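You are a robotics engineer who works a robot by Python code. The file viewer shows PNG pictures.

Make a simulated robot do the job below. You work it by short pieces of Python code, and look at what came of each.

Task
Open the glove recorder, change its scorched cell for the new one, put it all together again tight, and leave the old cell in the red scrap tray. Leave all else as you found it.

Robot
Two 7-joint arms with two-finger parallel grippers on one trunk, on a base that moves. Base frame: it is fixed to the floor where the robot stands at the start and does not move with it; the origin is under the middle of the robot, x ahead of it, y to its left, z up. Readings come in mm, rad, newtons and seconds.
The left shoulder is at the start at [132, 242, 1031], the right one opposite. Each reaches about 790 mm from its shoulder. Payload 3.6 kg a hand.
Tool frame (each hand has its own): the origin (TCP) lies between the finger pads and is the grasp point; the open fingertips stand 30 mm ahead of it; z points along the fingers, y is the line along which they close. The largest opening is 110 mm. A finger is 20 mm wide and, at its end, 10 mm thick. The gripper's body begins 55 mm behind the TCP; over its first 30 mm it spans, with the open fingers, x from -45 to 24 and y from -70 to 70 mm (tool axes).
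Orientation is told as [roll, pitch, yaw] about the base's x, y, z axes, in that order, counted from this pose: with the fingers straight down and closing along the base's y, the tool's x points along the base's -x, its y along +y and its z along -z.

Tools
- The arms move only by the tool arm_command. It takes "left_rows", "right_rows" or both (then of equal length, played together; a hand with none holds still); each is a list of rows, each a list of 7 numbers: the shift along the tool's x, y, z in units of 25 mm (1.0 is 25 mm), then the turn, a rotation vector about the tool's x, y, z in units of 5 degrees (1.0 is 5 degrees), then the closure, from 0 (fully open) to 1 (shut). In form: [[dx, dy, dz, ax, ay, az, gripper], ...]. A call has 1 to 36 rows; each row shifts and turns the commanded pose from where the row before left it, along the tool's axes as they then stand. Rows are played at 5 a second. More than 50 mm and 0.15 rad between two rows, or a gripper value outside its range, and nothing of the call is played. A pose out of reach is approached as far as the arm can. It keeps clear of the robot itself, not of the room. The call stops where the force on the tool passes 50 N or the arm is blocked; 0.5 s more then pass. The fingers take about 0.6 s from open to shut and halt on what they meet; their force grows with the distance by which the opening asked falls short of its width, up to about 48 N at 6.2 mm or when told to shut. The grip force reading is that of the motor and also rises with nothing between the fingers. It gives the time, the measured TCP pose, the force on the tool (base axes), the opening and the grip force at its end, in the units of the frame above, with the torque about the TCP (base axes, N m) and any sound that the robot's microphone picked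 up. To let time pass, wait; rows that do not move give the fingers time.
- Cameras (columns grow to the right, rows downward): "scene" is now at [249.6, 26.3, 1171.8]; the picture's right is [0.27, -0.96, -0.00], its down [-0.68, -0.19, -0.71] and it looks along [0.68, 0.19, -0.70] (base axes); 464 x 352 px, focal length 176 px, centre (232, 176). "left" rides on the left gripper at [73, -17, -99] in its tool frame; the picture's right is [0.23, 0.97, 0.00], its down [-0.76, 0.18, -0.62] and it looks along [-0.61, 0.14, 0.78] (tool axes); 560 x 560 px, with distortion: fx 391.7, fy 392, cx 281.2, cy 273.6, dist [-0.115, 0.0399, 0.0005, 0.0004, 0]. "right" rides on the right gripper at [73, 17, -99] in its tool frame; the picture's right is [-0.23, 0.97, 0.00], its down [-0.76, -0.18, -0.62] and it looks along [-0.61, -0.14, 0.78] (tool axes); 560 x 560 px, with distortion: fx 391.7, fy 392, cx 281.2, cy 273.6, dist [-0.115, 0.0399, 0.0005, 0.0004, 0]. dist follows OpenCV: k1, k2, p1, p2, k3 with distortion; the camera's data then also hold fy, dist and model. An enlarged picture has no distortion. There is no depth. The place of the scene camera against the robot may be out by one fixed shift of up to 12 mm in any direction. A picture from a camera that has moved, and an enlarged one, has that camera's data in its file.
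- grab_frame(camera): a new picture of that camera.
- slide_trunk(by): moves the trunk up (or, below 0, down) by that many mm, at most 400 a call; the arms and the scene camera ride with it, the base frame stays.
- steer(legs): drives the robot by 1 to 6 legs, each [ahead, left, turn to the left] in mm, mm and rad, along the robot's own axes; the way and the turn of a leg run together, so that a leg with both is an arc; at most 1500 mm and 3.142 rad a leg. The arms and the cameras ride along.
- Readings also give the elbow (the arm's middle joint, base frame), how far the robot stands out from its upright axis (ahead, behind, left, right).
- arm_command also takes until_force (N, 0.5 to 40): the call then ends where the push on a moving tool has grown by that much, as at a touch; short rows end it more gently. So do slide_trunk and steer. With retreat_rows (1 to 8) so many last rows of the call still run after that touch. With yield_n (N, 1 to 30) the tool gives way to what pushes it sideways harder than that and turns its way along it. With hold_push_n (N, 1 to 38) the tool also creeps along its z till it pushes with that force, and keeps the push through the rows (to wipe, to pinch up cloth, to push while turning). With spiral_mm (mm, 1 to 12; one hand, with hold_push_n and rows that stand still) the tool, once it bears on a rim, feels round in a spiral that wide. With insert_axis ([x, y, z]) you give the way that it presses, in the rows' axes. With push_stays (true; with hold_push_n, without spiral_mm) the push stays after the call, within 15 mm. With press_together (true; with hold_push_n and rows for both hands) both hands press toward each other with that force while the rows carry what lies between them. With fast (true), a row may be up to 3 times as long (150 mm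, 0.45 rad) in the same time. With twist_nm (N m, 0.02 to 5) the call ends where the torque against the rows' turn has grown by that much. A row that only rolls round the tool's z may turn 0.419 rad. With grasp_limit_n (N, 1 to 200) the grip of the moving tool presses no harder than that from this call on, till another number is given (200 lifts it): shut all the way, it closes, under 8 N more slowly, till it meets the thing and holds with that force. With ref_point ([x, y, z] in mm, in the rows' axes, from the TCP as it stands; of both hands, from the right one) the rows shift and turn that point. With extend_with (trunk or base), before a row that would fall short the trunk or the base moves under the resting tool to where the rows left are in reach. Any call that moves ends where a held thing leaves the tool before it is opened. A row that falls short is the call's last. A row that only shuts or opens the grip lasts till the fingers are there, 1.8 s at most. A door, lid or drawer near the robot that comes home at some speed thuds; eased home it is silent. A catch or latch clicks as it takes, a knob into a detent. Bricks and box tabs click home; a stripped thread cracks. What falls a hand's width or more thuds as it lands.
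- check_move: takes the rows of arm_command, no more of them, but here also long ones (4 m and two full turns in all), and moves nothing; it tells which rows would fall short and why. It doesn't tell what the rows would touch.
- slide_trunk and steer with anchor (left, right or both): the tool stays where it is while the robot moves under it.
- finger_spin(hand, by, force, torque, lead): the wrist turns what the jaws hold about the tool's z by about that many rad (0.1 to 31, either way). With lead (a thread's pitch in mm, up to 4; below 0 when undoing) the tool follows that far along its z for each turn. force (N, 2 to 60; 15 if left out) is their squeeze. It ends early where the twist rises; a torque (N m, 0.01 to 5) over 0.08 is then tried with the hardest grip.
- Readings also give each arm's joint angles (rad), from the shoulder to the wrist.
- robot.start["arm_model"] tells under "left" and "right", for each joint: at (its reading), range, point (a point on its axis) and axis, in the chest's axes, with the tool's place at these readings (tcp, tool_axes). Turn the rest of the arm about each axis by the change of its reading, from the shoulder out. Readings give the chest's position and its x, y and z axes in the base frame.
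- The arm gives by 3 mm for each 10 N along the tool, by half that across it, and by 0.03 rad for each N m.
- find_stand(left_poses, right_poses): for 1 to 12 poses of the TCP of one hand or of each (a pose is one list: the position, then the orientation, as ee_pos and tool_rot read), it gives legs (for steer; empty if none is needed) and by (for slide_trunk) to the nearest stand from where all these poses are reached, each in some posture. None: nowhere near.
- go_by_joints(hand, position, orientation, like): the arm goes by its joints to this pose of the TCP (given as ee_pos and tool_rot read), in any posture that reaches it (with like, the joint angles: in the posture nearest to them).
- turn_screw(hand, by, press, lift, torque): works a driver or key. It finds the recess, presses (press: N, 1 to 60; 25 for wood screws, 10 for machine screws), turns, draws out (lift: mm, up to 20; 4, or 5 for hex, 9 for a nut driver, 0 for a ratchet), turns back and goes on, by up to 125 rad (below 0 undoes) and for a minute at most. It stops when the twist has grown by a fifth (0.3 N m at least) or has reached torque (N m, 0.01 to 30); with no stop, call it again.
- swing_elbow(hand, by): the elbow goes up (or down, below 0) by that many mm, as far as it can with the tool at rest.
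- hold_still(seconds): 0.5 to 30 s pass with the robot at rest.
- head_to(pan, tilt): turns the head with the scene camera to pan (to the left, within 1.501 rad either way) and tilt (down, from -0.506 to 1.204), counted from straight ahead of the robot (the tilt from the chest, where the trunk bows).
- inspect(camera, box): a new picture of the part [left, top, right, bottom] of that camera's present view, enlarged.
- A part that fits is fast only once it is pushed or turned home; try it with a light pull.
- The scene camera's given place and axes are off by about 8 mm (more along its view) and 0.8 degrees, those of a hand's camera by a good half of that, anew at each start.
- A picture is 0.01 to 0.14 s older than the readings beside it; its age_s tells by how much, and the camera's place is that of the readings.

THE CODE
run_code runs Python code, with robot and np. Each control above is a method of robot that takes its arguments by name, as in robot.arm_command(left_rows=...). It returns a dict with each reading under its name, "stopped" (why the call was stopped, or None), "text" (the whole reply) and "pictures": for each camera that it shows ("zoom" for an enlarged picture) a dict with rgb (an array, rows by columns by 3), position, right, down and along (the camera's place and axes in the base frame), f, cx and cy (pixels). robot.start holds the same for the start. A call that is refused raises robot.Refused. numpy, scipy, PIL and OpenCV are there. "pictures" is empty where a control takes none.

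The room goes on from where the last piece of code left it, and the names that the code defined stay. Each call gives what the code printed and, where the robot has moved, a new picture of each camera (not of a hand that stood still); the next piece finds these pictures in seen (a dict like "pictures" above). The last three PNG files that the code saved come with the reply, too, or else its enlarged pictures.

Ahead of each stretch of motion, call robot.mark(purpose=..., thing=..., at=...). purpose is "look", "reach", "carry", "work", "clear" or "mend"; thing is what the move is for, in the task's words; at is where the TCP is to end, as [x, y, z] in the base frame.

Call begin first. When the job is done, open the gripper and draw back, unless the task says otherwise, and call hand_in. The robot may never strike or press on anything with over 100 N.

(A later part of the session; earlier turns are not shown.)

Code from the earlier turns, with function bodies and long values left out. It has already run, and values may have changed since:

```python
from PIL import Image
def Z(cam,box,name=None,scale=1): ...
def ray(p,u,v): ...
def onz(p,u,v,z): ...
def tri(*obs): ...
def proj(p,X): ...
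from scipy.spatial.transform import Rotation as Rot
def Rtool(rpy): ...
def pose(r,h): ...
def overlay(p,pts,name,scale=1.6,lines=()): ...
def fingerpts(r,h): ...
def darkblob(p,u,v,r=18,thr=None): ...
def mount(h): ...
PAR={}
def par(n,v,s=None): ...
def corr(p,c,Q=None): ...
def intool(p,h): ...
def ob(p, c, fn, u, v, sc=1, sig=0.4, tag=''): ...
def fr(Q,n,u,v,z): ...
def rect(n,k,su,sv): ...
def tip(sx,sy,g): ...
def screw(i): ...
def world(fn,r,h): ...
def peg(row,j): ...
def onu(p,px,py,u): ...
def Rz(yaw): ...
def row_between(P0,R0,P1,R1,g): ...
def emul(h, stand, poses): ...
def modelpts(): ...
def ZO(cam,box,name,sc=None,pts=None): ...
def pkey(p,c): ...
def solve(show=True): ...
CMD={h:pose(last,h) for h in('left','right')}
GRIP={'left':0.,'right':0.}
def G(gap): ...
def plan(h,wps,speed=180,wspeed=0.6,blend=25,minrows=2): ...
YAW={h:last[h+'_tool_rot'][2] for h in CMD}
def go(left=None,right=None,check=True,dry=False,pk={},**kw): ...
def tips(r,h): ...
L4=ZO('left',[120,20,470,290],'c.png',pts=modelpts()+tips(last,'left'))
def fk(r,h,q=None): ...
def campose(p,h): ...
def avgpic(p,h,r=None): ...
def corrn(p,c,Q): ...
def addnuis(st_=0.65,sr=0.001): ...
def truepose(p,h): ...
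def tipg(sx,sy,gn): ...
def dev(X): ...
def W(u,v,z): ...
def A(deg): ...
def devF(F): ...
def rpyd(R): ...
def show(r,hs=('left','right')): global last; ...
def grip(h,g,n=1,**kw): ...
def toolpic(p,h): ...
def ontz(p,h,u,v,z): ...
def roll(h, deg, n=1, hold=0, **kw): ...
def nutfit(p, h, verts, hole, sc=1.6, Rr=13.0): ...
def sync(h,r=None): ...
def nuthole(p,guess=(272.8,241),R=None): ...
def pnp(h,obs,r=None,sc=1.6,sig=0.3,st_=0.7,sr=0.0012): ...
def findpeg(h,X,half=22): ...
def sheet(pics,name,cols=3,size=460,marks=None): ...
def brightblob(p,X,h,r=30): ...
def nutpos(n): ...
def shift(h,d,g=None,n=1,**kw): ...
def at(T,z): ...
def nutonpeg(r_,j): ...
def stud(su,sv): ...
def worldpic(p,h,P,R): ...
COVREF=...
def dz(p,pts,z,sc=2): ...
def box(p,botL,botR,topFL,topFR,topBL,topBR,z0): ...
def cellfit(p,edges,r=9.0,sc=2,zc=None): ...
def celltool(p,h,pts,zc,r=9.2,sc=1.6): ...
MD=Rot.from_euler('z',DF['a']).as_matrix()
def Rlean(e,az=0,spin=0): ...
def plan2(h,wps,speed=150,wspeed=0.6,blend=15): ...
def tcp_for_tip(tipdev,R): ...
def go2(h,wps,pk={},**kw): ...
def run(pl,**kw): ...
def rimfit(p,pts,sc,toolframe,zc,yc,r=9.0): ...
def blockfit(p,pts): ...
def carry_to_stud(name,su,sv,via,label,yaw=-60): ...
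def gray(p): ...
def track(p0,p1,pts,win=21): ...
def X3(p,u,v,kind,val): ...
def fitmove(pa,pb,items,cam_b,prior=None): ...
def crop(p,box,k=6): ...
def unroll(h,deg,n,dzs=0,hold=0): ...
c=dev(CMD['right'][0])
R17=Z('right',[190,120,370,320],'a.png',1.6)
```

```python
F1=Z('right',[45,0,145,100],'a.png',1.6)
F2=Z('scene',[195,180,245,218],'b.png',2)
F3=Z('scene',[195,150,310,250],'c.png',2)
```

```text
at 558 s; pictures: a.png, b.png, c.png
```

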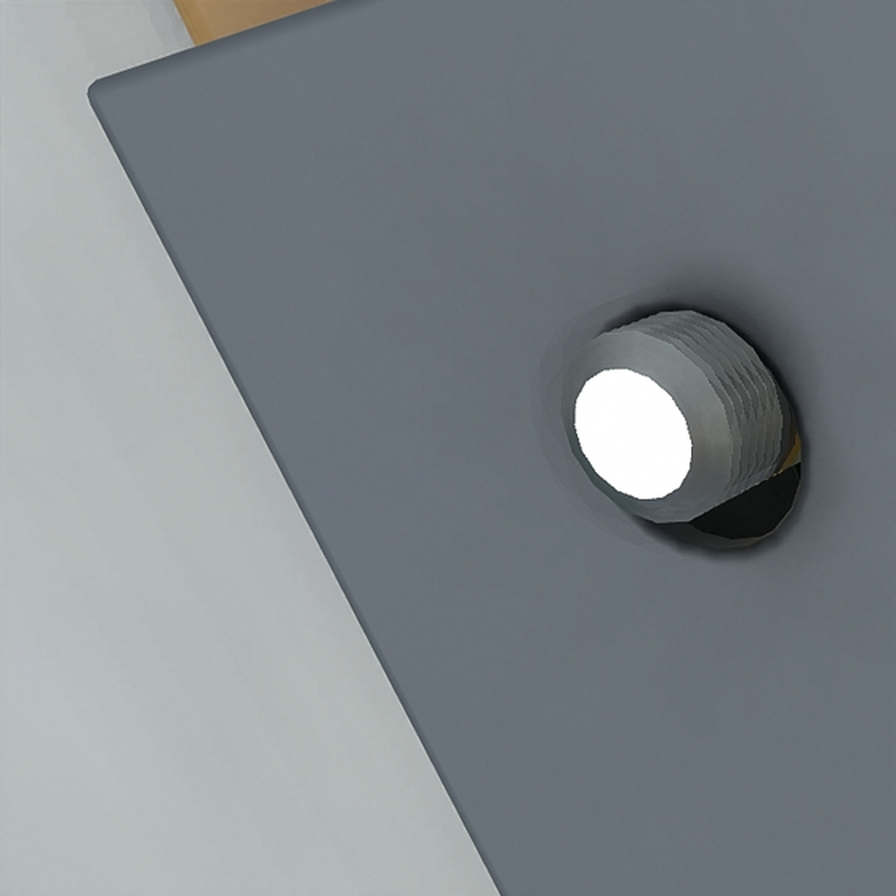

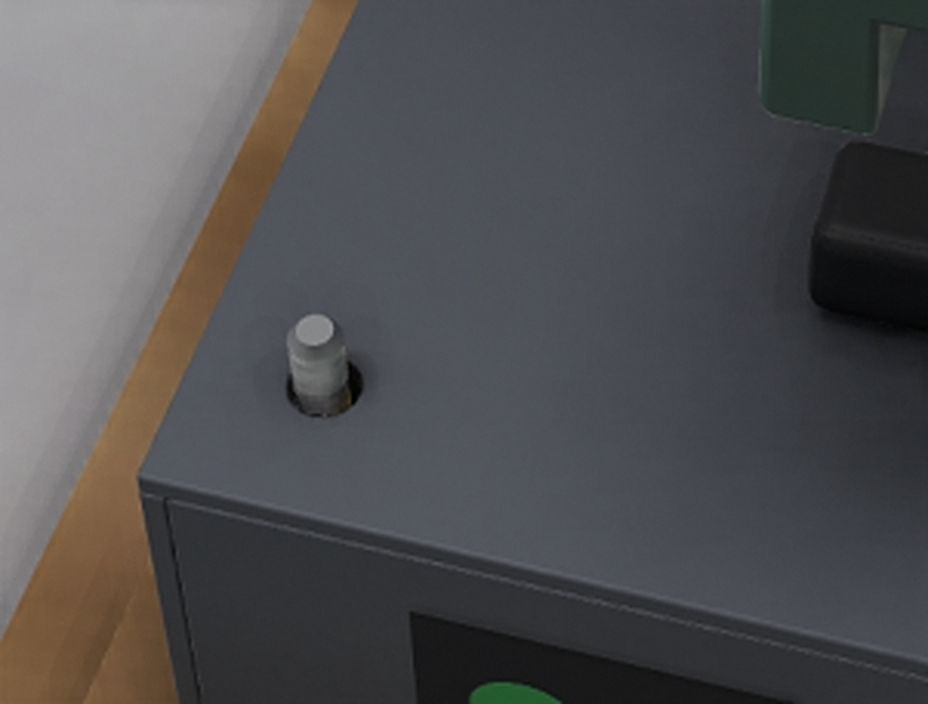

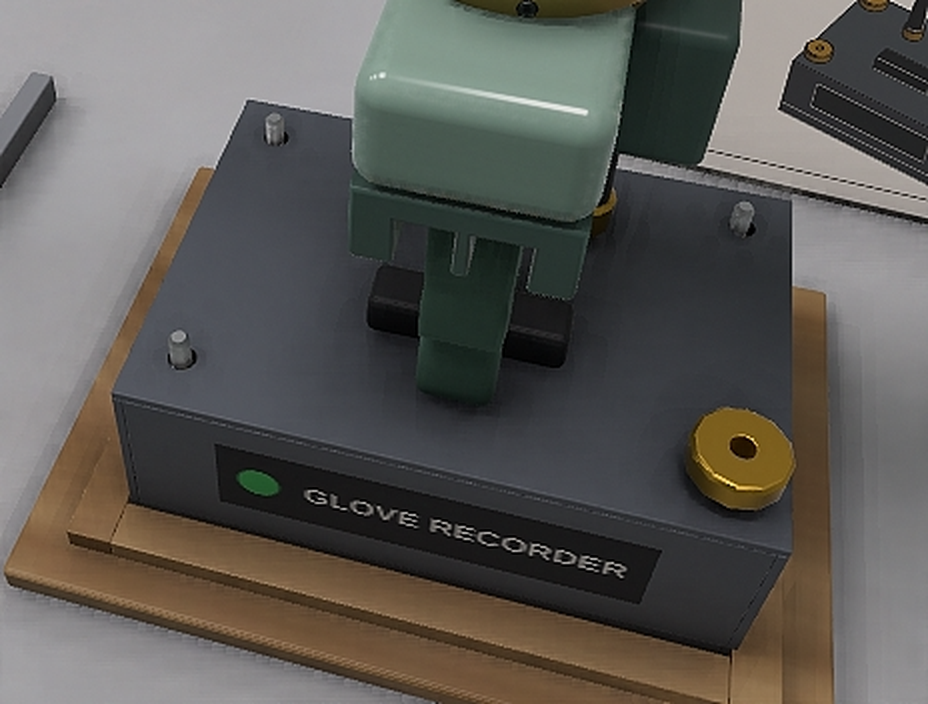

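```python
def flmeas(Fa,Fb,pts):
    q=corr(avgpic(Fa,'right'),'right');s=corr(Fb,'scene');o=[]
    for nm,a_,b_ in pts:
        X,e=tri((q,a_[0]/1.6,a_[1]/1.6),(s,b_[0]/2,b_[1]/2));o.append(dev(X));print(nm,dev(X),e)
    print('hole-tip',o[1]-o[0],'corner-tip',o[2]-o[0])
flmeas(F1,F2,[('tip',(633,434),(314.5,330)),('hole',(692,432),(325,387)),('corner',(86,88),(139,477))])
# before, with the left camera on the back left stud
q=corr(avgpic(COVREF['stud'],'left',COVREF['r']),'left');s=corr(COVREF['scene'],'scene')
for nm,a_,b_ in(('tip',(464,282),(278,121)),('hole',(363,260),(279,141))):
    X,e=tri((q,*a_),(s,b_[0]/2,b_[1]/2));print(nm,dev(X),e)
```

```text
tip [-45.98  73.95 904.1 ] [0.1, 0.1]
hole [-46.94  73.1  895.9 ] [0.0, 0.0]
corner [-62.71  87.67 895.8 ] [0.0, 0.0]
hole-tip [-0.96 -0.85 -8.2 ] corner-tip [-16.73  13.72  -8.3 ]
tip [ 43.42  72.85 907.4 ] [0.0, 0.0]
hole [ 42.54  72.5  899.3 ] [0.1, 0.1]
at 558 s; pictures: none, as the robot has not moved
```

```python
r=grip('right',1.0,3,grasp_limit_n=40)
F4=Z('right',[45,0,145,100],'a.png',1.6)
P,R=CMD['right']
d_=R.T@(MD@np.array([0.9,1.0,0]))
r=robot.arm_command(right_rows=[[d_[0]/50,d_[1]/50,0,0,0,0,1.]]*2+[[0,0,0,0,0,0,1.]]*2);show(r,['right'])
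CMD['right']=(P+MD@np.array([0.9,1.0,0]),R)
F5=Z('right',[45,0,145,100],'b.png',1.6)
Q4=Z('left',[212,285,332,375],'c.png',1.6)
```

```text
t 558.9 stopped: None
right dev [-17.1  -1.6 930.2] rot [  0.06  -0.11 -89.93] F [1.4 0.3 0.2] T [ 0.02 -0.03  0.02] gap 15.3 gf 39.9 q [ 2.3   0.1  -1.72  1.65 -1.7   1.73 -0.61]
left_mean force: [-0.18, -0.1, 0.14] | right_mean force: [0.43, 0.14, -0.12]
{'left_mean force': [-0.18, -0.1, 0.14], 'right_mean force': [0.43, 0.14, -0.12]}
t 559.8 stopped: None
right dev [-16.7  -0.2 929.8] rot [ -0.23  -0.11 -89.87] F [ 0.3 -0.1 -0.1] T [ 0.02  0.06 -0.01] gap 15.3 gf 39.9 q [ 2.3   0.09 -1.72  1.64 -1.7   1.73 -0.61]
left_mean force: [0.31, 0.32, -0.23] | right_mean force: [0.14, 0.07, -0.13]
{'left_mean force': [0.31, 0.32, -0.23], 'right_mean force': [0.14, 0.07, -0.13]}
at 560 s; pictures: scene, right, a.png, b.png, c.png
```

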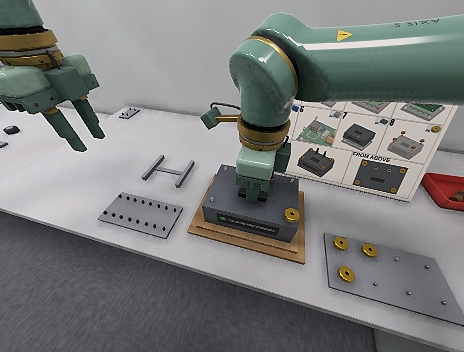

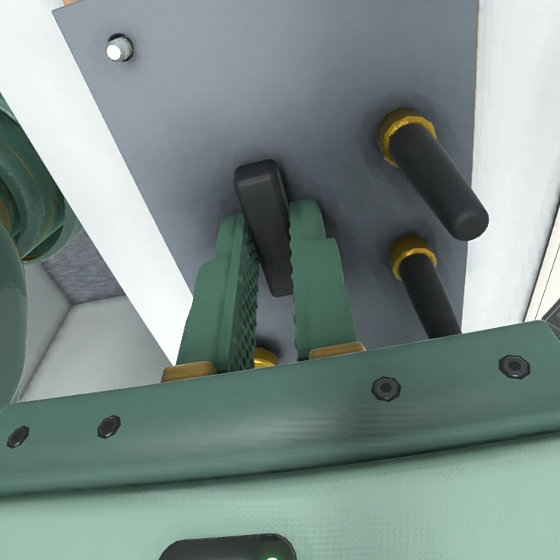

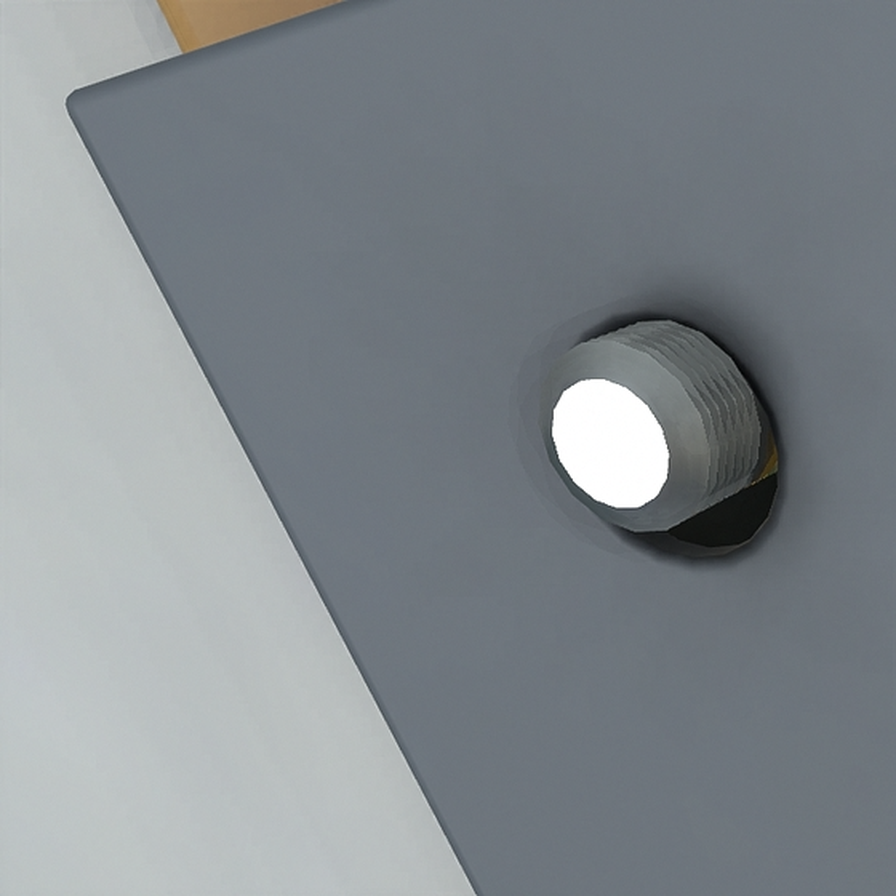

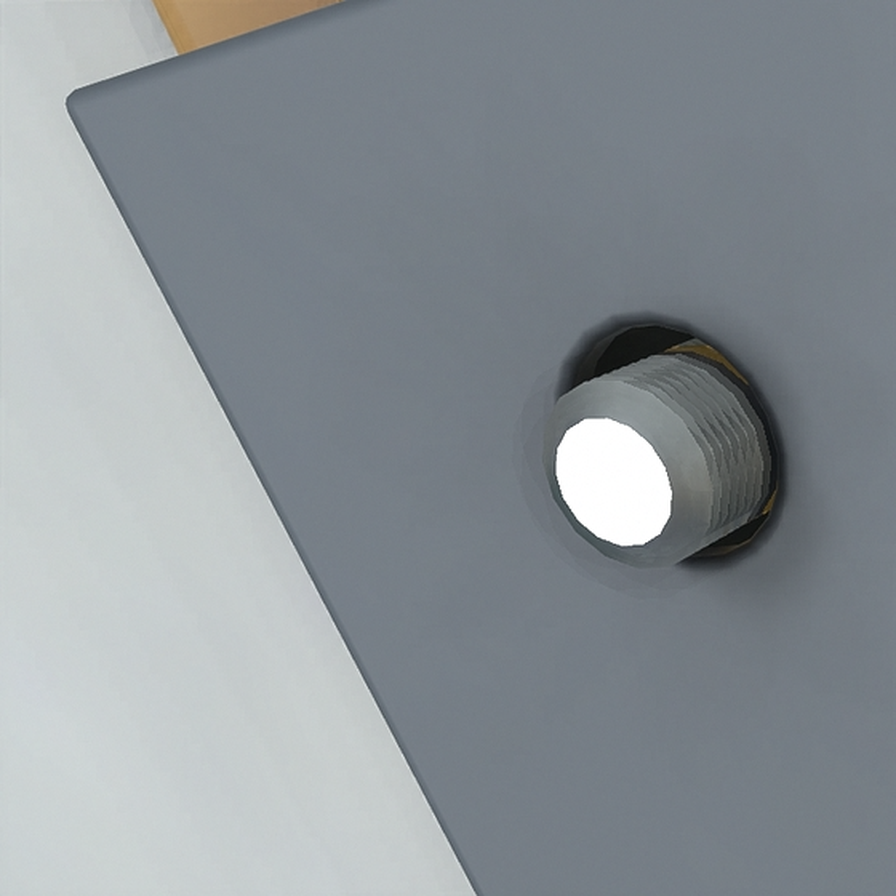

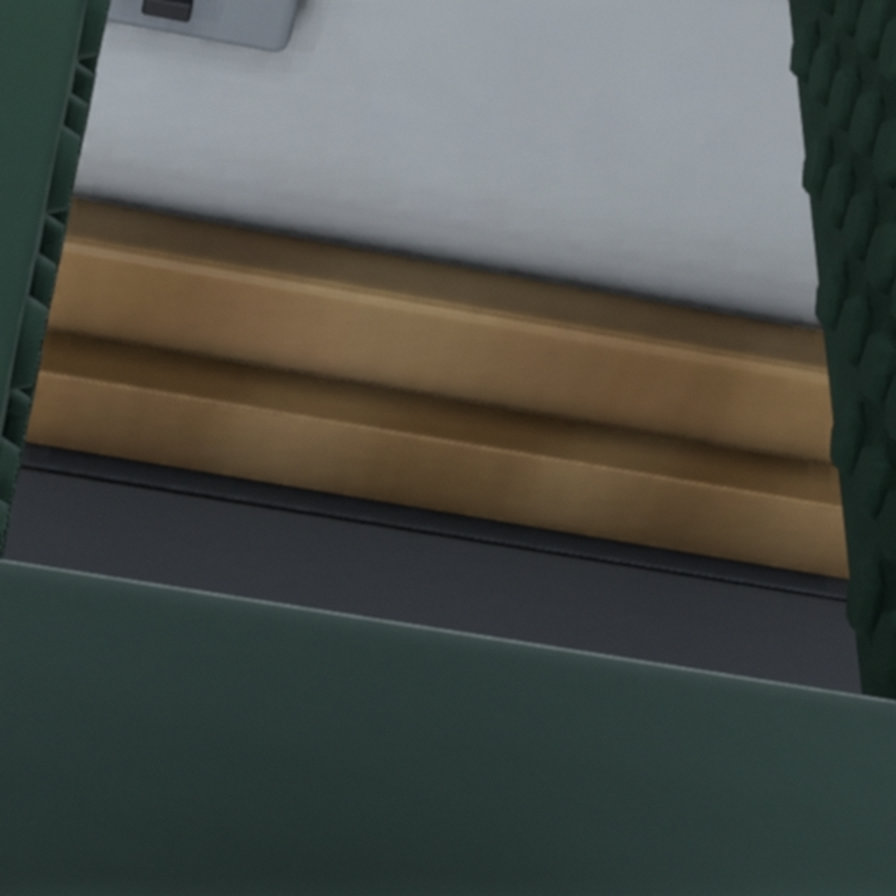

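```python
c=dev(CMD['right'][0])
Sa=Z('left',[212,285,332,375],'a.png',1.6)
robot.mark(purpose='work',thing='recorder cover: press it home',at=list(W(c[0],c[1],926)))
r=robot.arm_command(right_rows=[[0,0,1.0/25,0,0,0,1.0]]*5+[[0,0,0,0,0,0,1.0]]*2,until_force=12)
show(r,['right'])
F6=Z('right',[45,0,145,100],'b.png',1.6)
Sb=Z('left',[212,285,332,375],'c.png',1.6)
```

```text
t 561.4 stopped: None
right dev [-17.   -0.5 927.4] rot [  0.06  -0.11 -90.04] F [ 1.9 -0.3  9.1] T [-0.19  0.1  -0.09] gap 15.3 gf 39.2 q [ 2.3   0.09 -1.73  1.64 -1.7   1.73 -0.61]
left_mean force: [0.17, -0.11, 0.52] | right_mean force: [0.96, 0.6, 8.29]
{'left_mean force': [0.17, -0.11, 0.52], 'right_mean force': [0.96, 0.6, 8.29]}
at 561 s; pictures: scene, a.png, b.png, c.png
```

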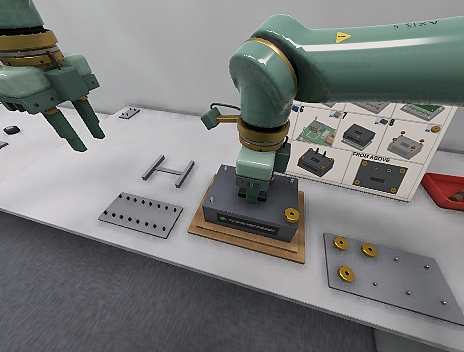

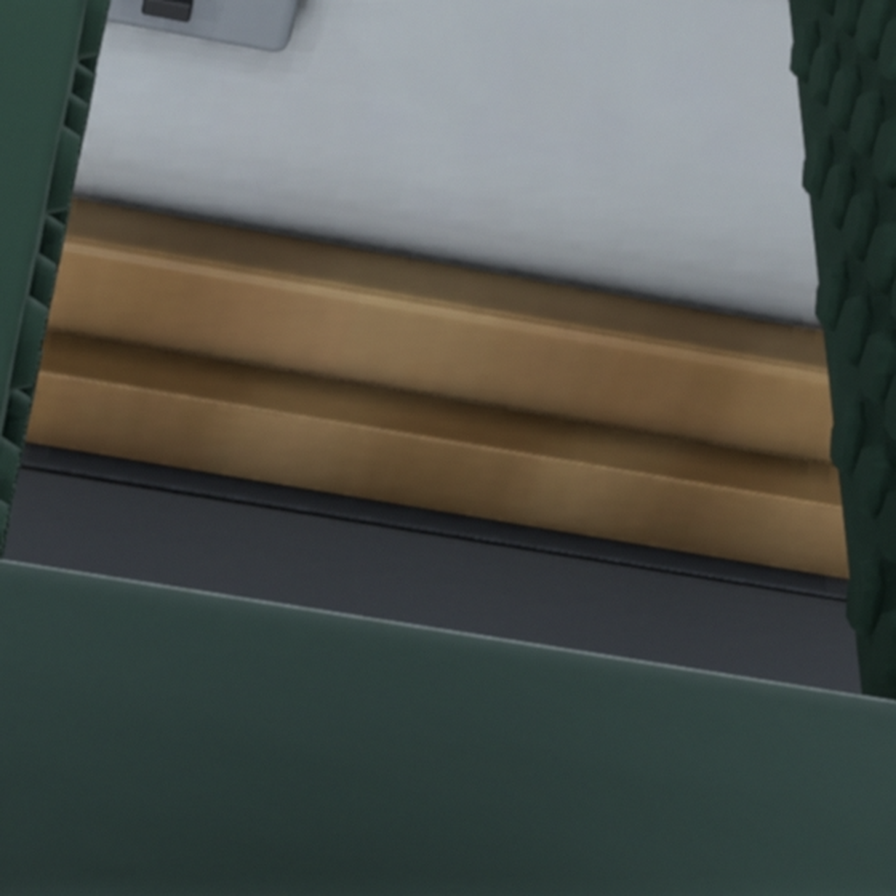

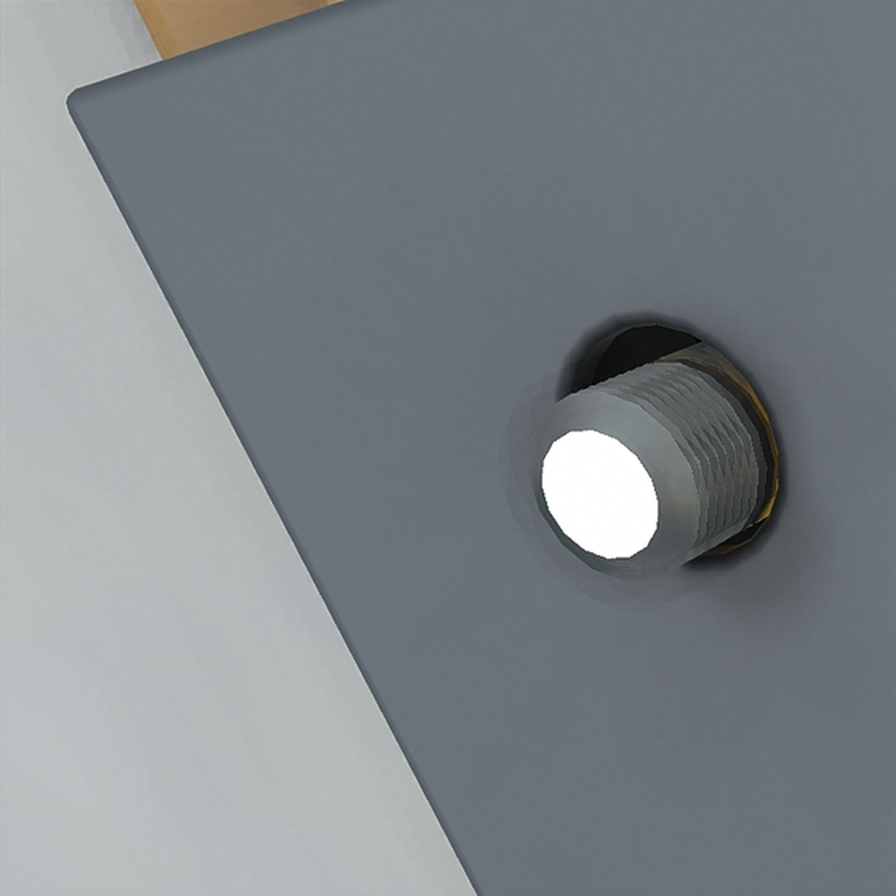

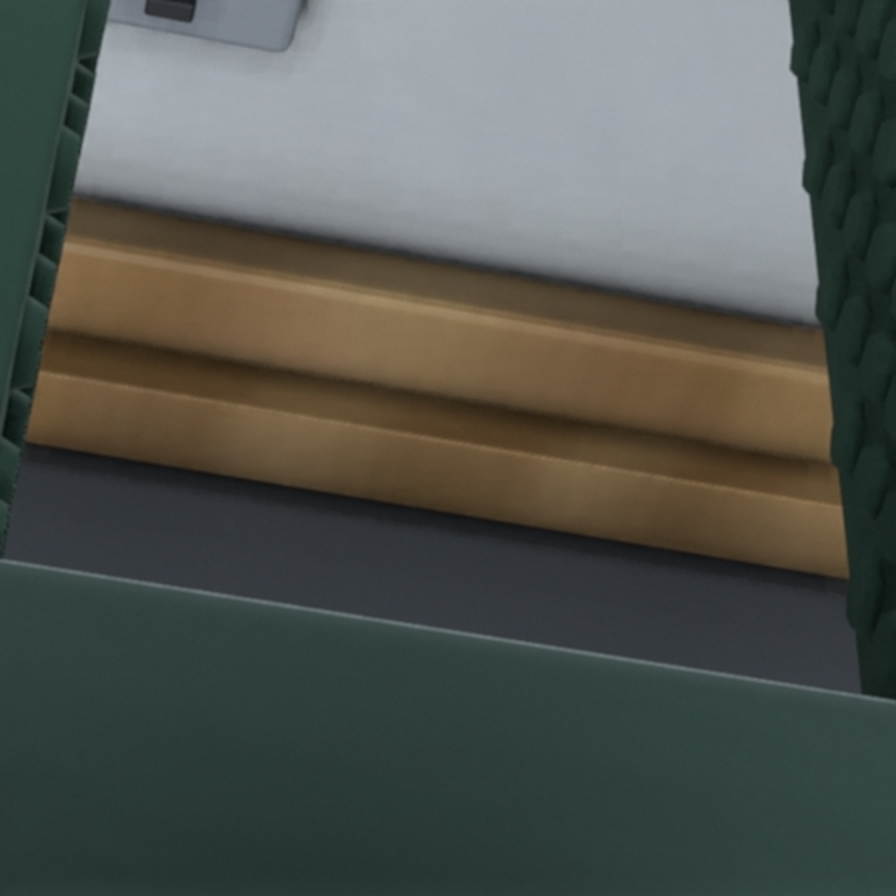

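```python
CMD['right']=(CMD['right'][0]+CMD['right'][1]@np.array([0,0,5.0]),CMD['right'][1])
Fb6=Z('scene',[195,180,245,218],'a.png',2)
Fc6=Z('scene',[265,195,315,233],'b.png',2)
print(dev(CMD['right'][0]))
```

```text
[-15.7  -0.2 923.9]
at 561 s; pictures: a.png, b.png
```

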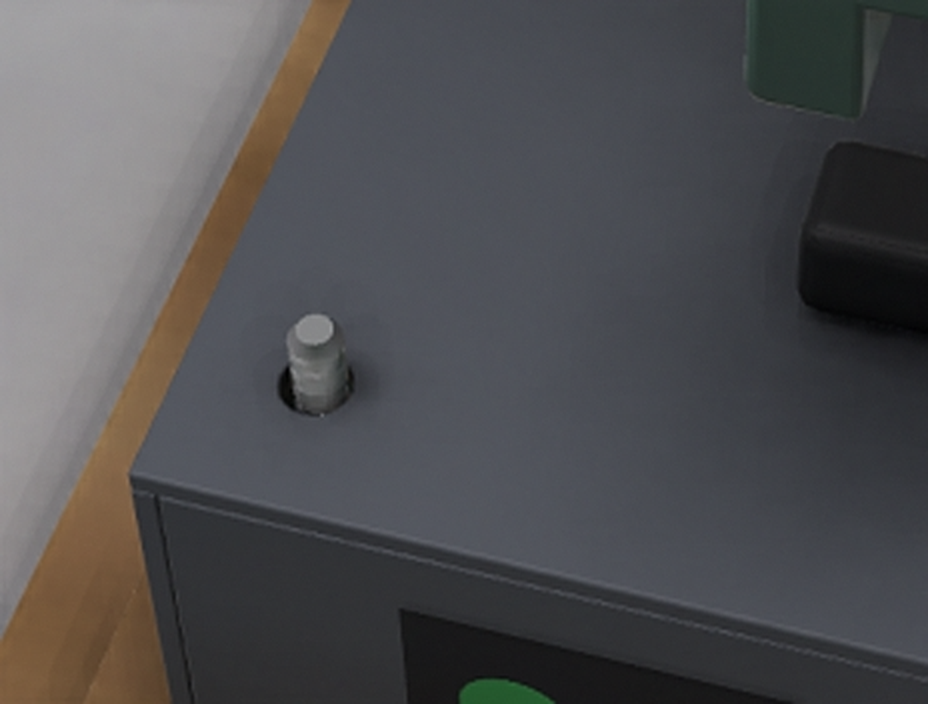

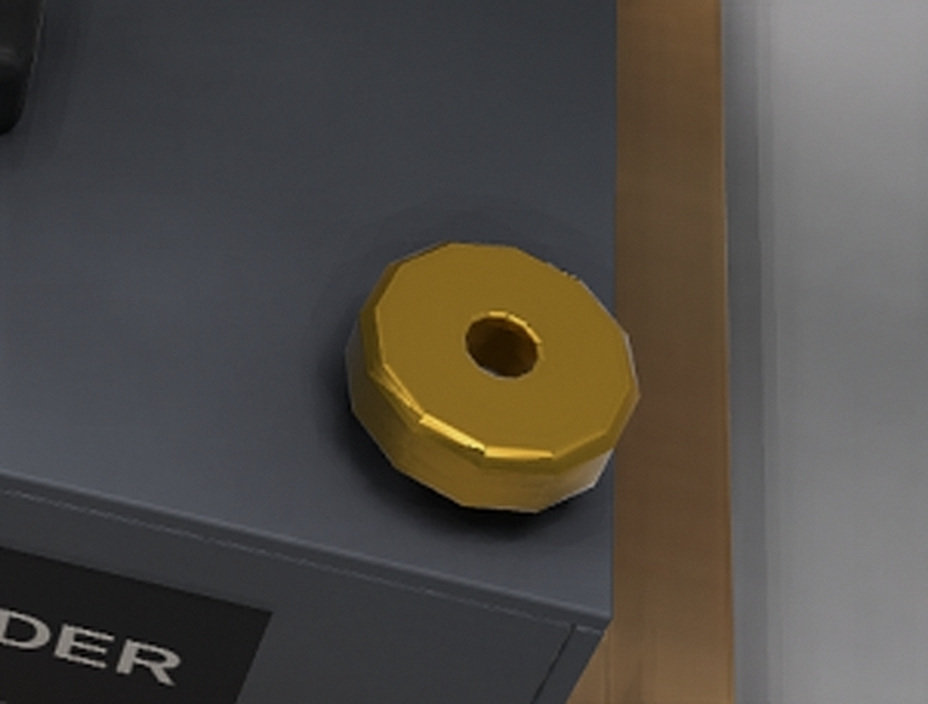

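```python
flmeas(F6,Fb6,[('tip',(600,495),(314,329)),('hole',(670,441),(315,386)),('corner',(68,97),(133,474))])
```

```text
tip [-46.03  73.65 904.3 ] [0.4, 0.4]
hole [-46.36  74.12 894.9 ] [0.4, 0.4]
corner [-61.95  88.55 894.6 ] [0.3, 0.3]
hole-tip [-0.33  0.46 -9.4 ] corner-tip [-15.91  14.9   -9.7 ]
at 561 s; pictures: none, as the robot has not moved
```

```python
c=dev(CMD['right'][0]);n=dev(stud(-1,-1));print(n)
robot.mark(purpose='clear',thing='recorder cover',at=list(W(c[0],c[1],952)))
r=robot.arm_command(right_rows=[[0,0,-2.6/25,0,0,0,1.0],[0,0,0,0,0,0,G(36)]])
CMD['right']=(CMD['right'][0]+CMD['right'][1]@np.array([0,0,-2.6]),CMD['right'][1]);GRIP['right']=G(36)
show(r,['right'])
robot.mark(purpose='reach',thing='front right thumb nut',at=list(W(n[0],n[1],931.5)))
r=go(right=[(W(c[0],c[1],952),None,None),(W(n[0],n[1],952),A(-60),G(38))],pk=dict(blend=12,speed=150))
p=Z('right',[195,115,355,315],'a.png',1.4)
Sc=Z('left',[212,285,332,375],'b.png',1.2)
Fb7=Z('scene',[195,180,245,218],'c.png',2)
```

```text
[-46.02 -73.89 905.  ]
t 562.1 stopped: None
right dev [-16.8   0.3 926.3] rot [  0.06  -0.11 -90.04] F [-0.7  0.1 -0.6] T [-0.   -0.01  0.03] gap 36.3 gf 0.1 q [ 2.3   0.09 -1.73  1.65 -1.7   1.73 -0.61]
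t 564.1 stopped: None
right dev [-48.9 -75.6 952.2] rot [  0.    -0.11 -59.96] F [0.8 0.4 0.2] T [-0.01  0.01 -0.02] gap 37.4 gf 0.0 q [ 2.38  0.34 -1.7   1.93 -1.67  1.74 -1.1 ]
 err right [-2.9 -1.7  0.2]
at 564 s; pictures: scene, right, a.png, b.png, c.png
```

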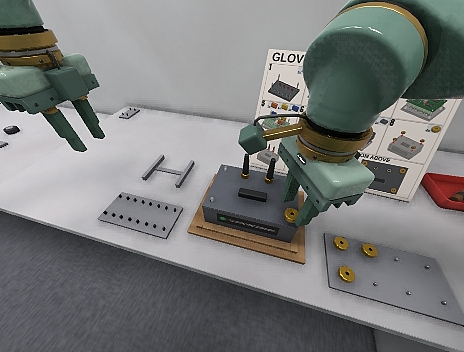

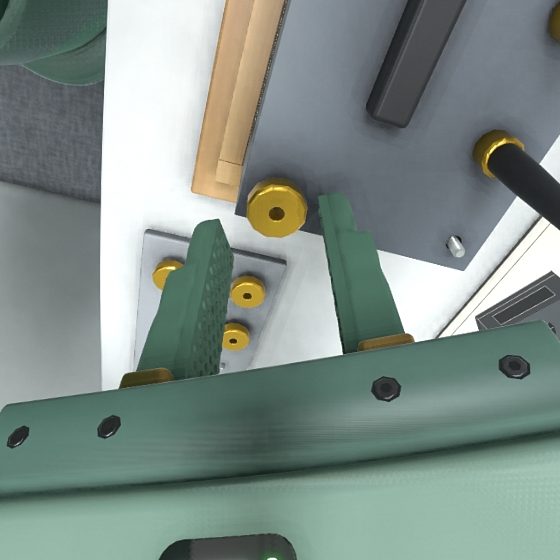

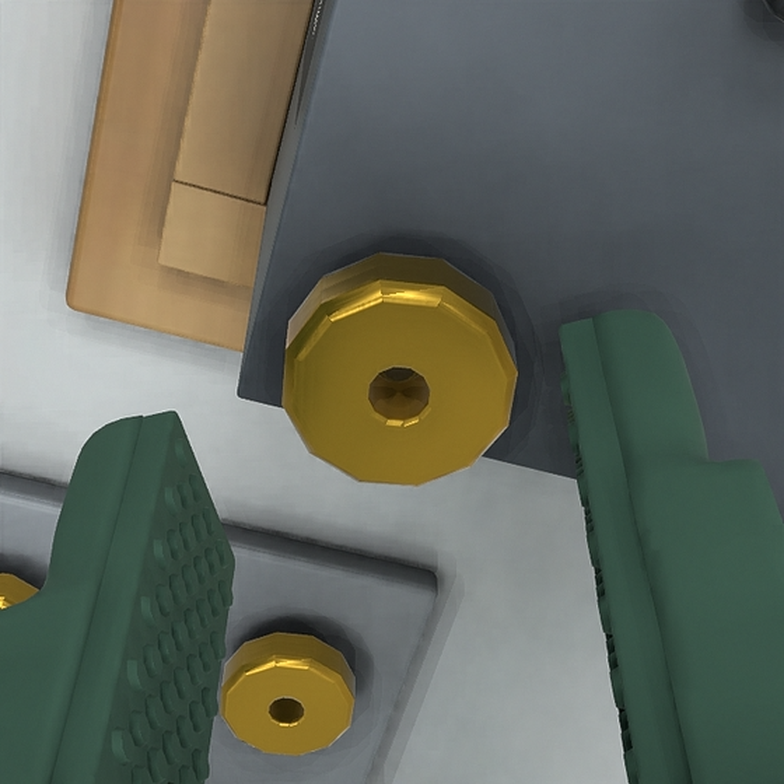

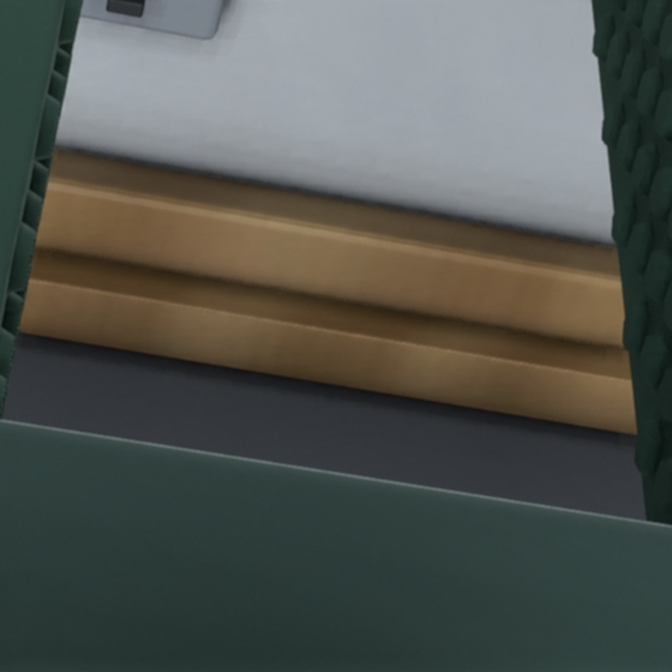

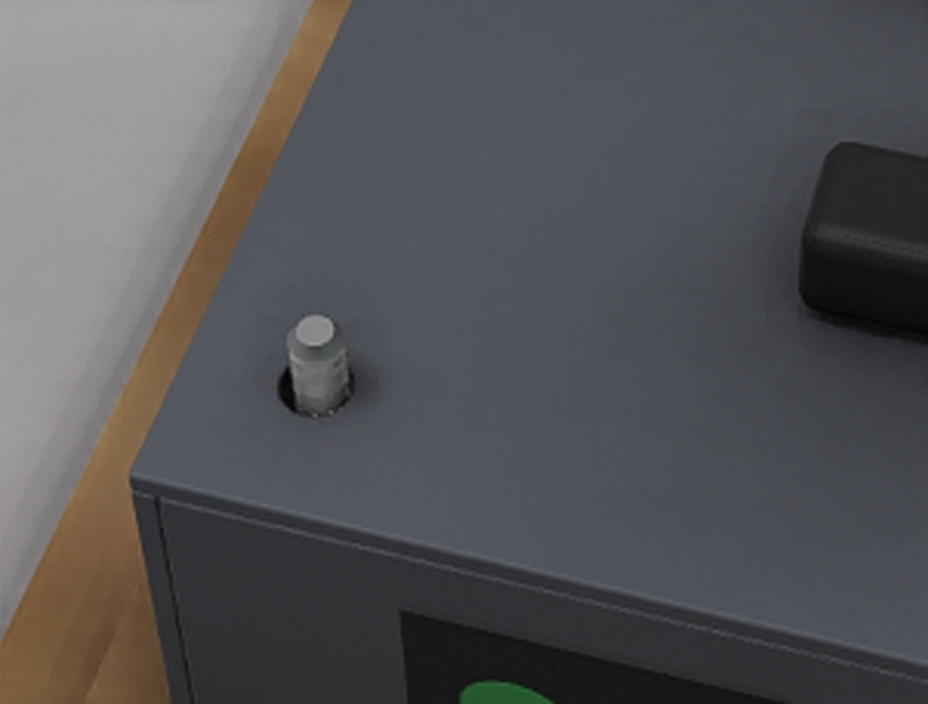

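```python
P,R=campose(p,'right');print(dev(P),rpyd(R))
for z in (39.5,40.5,41.5): print(z,ontz(p,'right',399/1.4,395/1.4,z))
X,e=tri((corr(avgpic(p,'right'),'right'),399/1.4,395/1.4),(corr(Fc6,'scene'),502/2,345/2));print(dev(X),e)
```

```text
[-46.76 -75.1  952.23] [  0.1   -0.2  -59.95]
39.5 [ 0.71  1.32 39.5 ]
40.5 [ 0.15  1.18 40.5 ]
41.5 [-0.41  1.04 41.5 ]
[-47.12 -73.78 913.  ] [0.2, 0.2]
at 564 s; pictures: none, as the robot has not moved
```

```python
P0,R0=CMD['right'];Pt=P0+R0@np.array([0.3,1.15,19.8])
print(dev(Pt))
r=go(right=[(Pt,None,G(35))],pk=dict(speed=70,blend=5))
pa=Z('right',[215,175,335,295],'a.png',1.6)
robot.mark(purpose='work',thing='front right thumb nut: run it down tight',at=list(Pt-[0,0,1.7]))
r=robot.finger_spin(hand='right',by=17,force=20,torque=0.2,lead=1.0)
show(r,['right'])
pb=Z('right',[215,175,335,295],'b.png',1.6)
```

```text
[-45.17 -73.06 932.2 ]
t 565.1 stopped: None
right dev [-47.  -71.8 932. ] rot [ -0.11  -0.11 -59.96] F [-0.2 -0.7  0.3] T [-0.03  0.01  0.01] gap 35.3 gf 0.0 q [ 2.34  0.33 -1.72  1.95 -1.7   1.71 -1.07]
 err right [-1.8  1.3 -0.2]
t 600.6 stopped: the twist at the wrist rose to the torque asked for
right dev [-46.3 -74.  932.2] rot [ -0.11  -0.06 143.84] F [ 0.1 -0.1  0.2] T [-0.   -0.01  0.03] gap 37.6 gf 0.1 q [ 2.1   0.35 -1.47  1.95 -2.01  2.04  1.57]
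left_mean force: [0.15, -0.3, 0.08] | right_mean force: [-0.29, -0.01, -0.21] | fingers rolled: 9.599 | strokes: 5 | stopped: the twist at the wrist rose to the torque asked for
{'left_mean force': [0.15, -0.3, 0.08], 'right_mean force': [-0.29, -0.01, -0.21], 'fingers rolled': 9.599, 'strokes': 5}
at 601 s; pictures: scene, right, a.png, b.png
```

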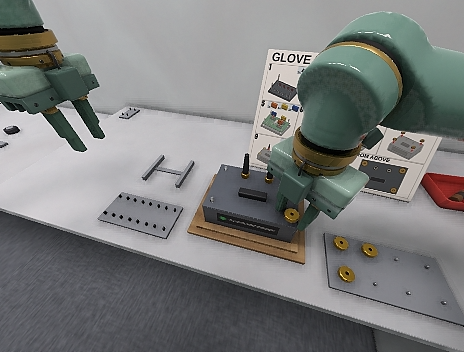

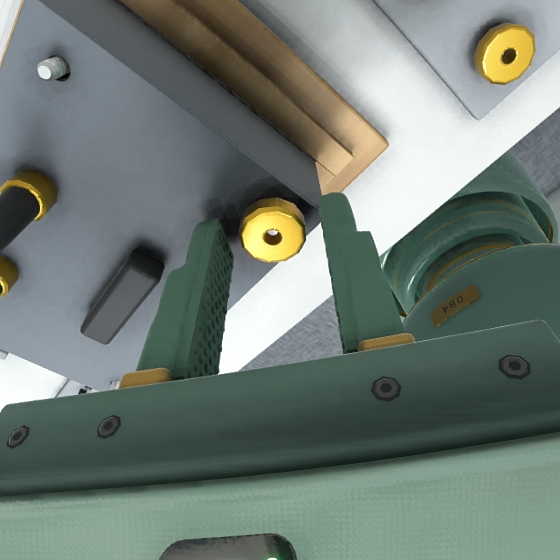

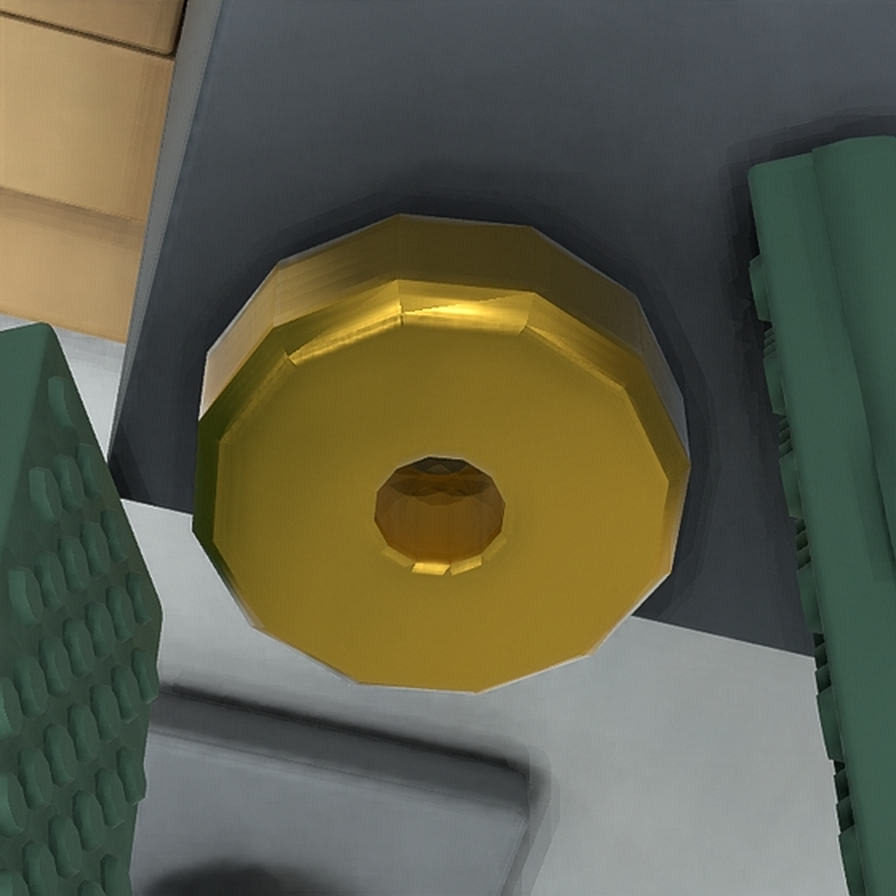

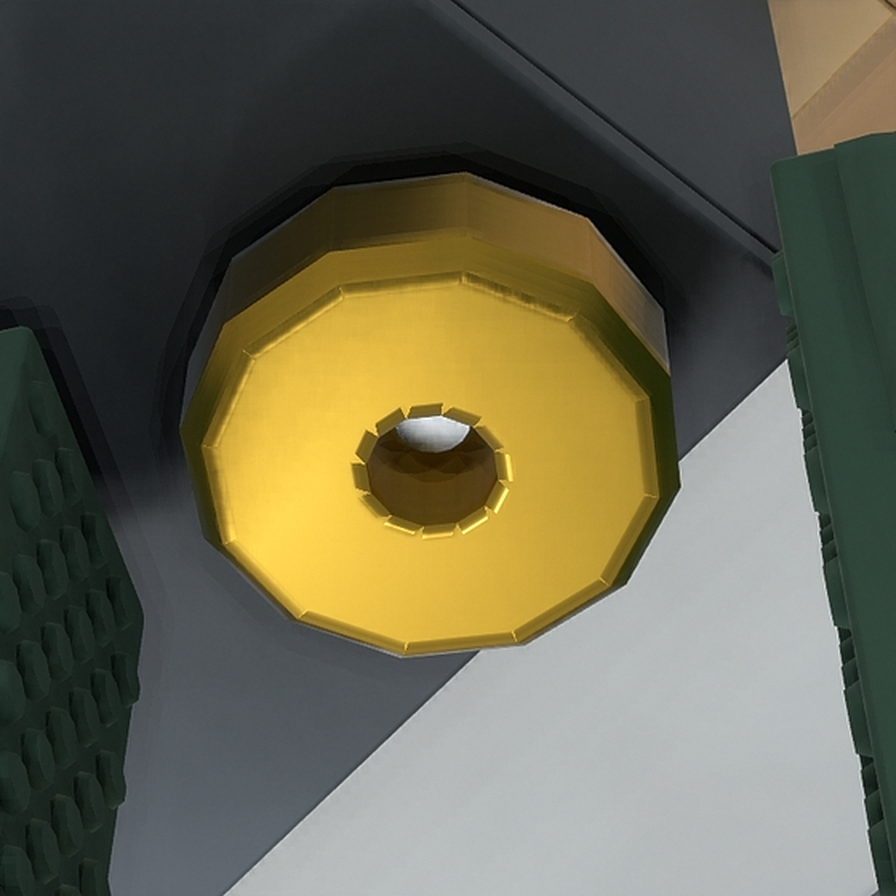

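```python
sync('right')
print(np.degrees(YAW['right']),np.degrees(A(-216.16)))
YAW['right']=YAW['right']+2*np.pi*np.round((A(-216)-YAW['right'])/(2*np.pi));GRIP['right']=G(37.6)
print(np.degrees(YAW['right']))
Fc8=Z('scene',[265,195,315,233],'a.png',2)
Z('scene',[320,225,400,295],'b.png',2)
for pg in [(-1,0),(1,1),(1,0)]: print(pg,dev(peg(*pg)(PAR)))
```

```text
sync right [-46.02 -74.78 931.81] [ -0.05  -0.15 143.85]
153.55268909506063 -206.44836537253252
-206.44731090493937
(-1, 0) [ -92.96 -184.62  832.7 ]
(1, 1) [ -37.05 -234.42  832.7 ]
(1, 0) [ -37.11 -184.55  832.7 ]
at 601 s; pictures: a.png, b.png
```

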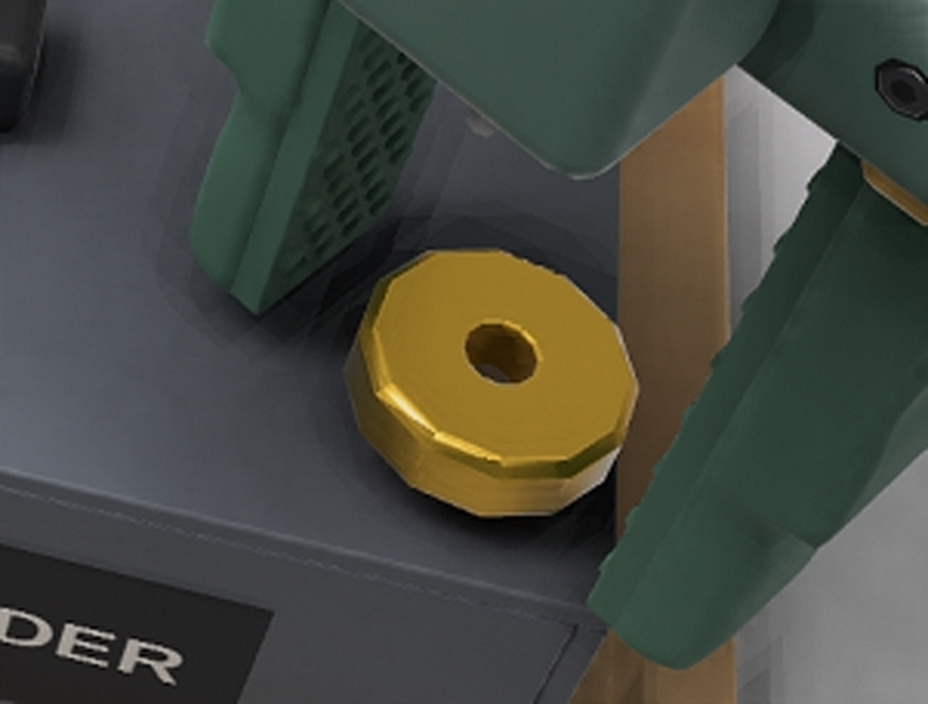

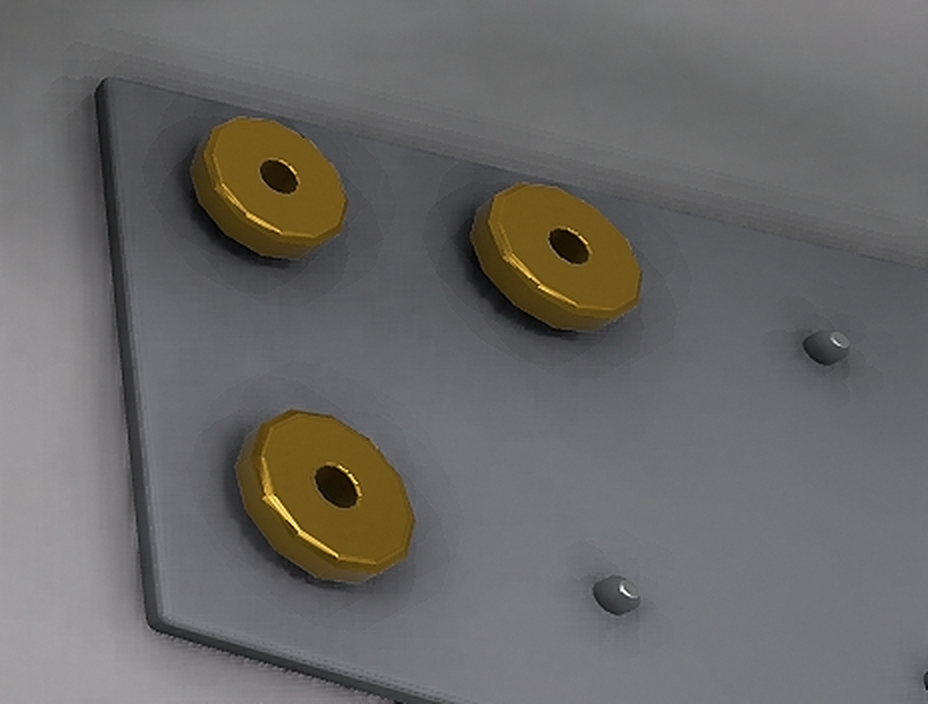

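```python
def to_peg(pg,via,label,yaw=-120):
    c=dev(CMD['right'][0]);n=dev(peg(*pg)(PAR))
    robot.mark(purpose='reach',thing=label,at=list(W(n[0],n[1],861.7)))
    r=go(right=[(W(c[0],c[1],954),None,None)]+via+[(W(n[0],n[1],884),A(yaw),G(38))],pk=dict(blend=15,speed=160,wspeed=0.7))
    p=Z('right',[195,115,355,315],'a.png',1.4)
    print(dev(campose(p,'right')[0]),rpyd(campose(p,'right')[1]))
    return p,n
p,n=to_peg((-1,0),[(W(-88,-172,954),A(-145),None)],'second thumb nut on its peg')
```

```text
t 603.8 stopped: None
right dev [ -93.6 -185.1  884. ] rot [  -0.      0.17 -120.24] F [-0.4 -0.   0.7] T [0.06 0.01 0.01] gap 37.6 gf 0.1 q [ 2.14  0.74 -1.63  2.35 -1.95  1.83 -0.02]
 err right [-0.6 -0.5  0. ]
[ -92.32 -183.89  883.12] [   0.     -0.03 -120.38]
at 604 s; pictures: scene, right, a.png
```

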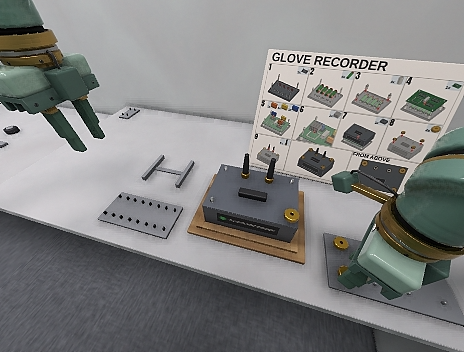

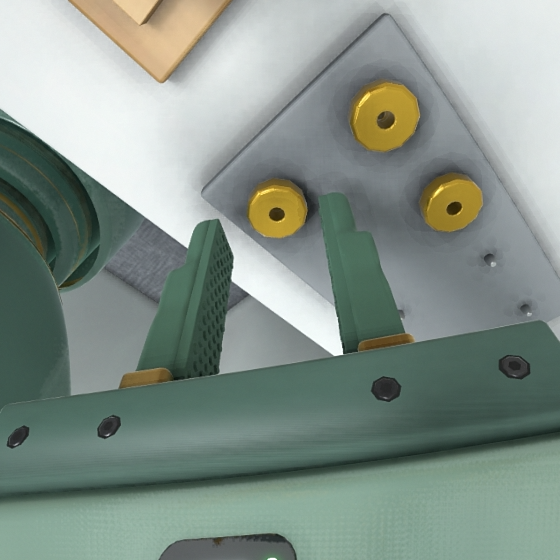

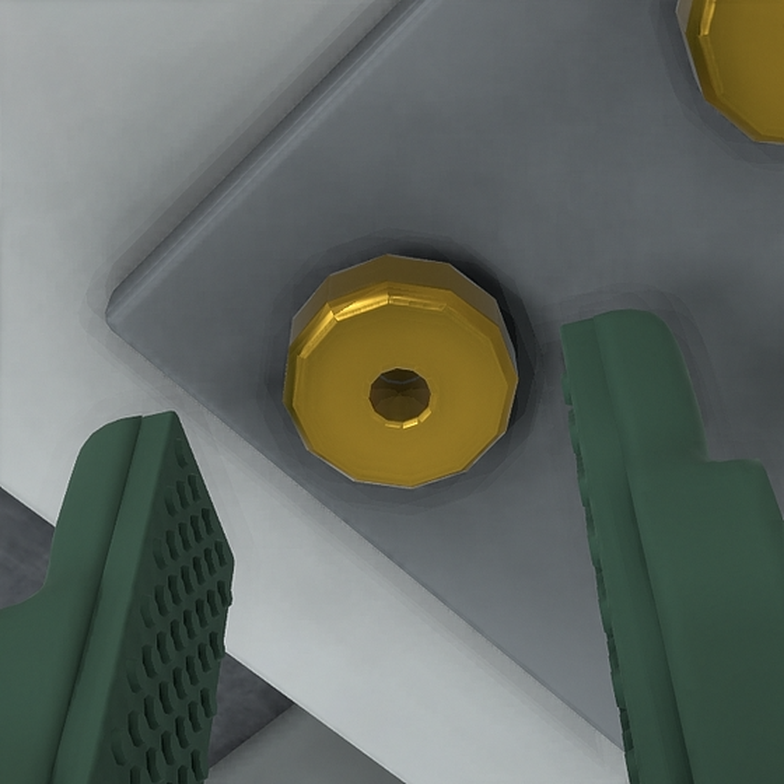

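```python
print(ontz(pa,'right',439/1.6,511/1.6,20.5))
d=ontz(p,'right',400/1.4,397/1.4,42.3);print(d)
P0,R0=CMD['right'];Pt=P0+R0@np.array([d[0],d[1],21.6])
r=go(right=[(Pt,None,G(34))],pk=dict(speed=70,blend=5))
pa2=Z('right',[215,175,335,295],'b.png',1.6)
```

```text
[-0.39 -0.06 20.5 ]
[-1.13  0.97 42.3 ]
t 605.1 stopped: None
right dev [ -92.9 -186.   862.7] rot [  -0.11    0.11 -120.52] F [-0.5  0.2 -0.1] T [-0.02 -0.01 -0.04] gap 34.1 gf 0.1 q [ 2.09  0.75 -1.67  2.37 -2.01  1.8   0.  ]
 err right [-0.2  0.1  0.3]
at 605 s; pictures: scene, right, b.png
```

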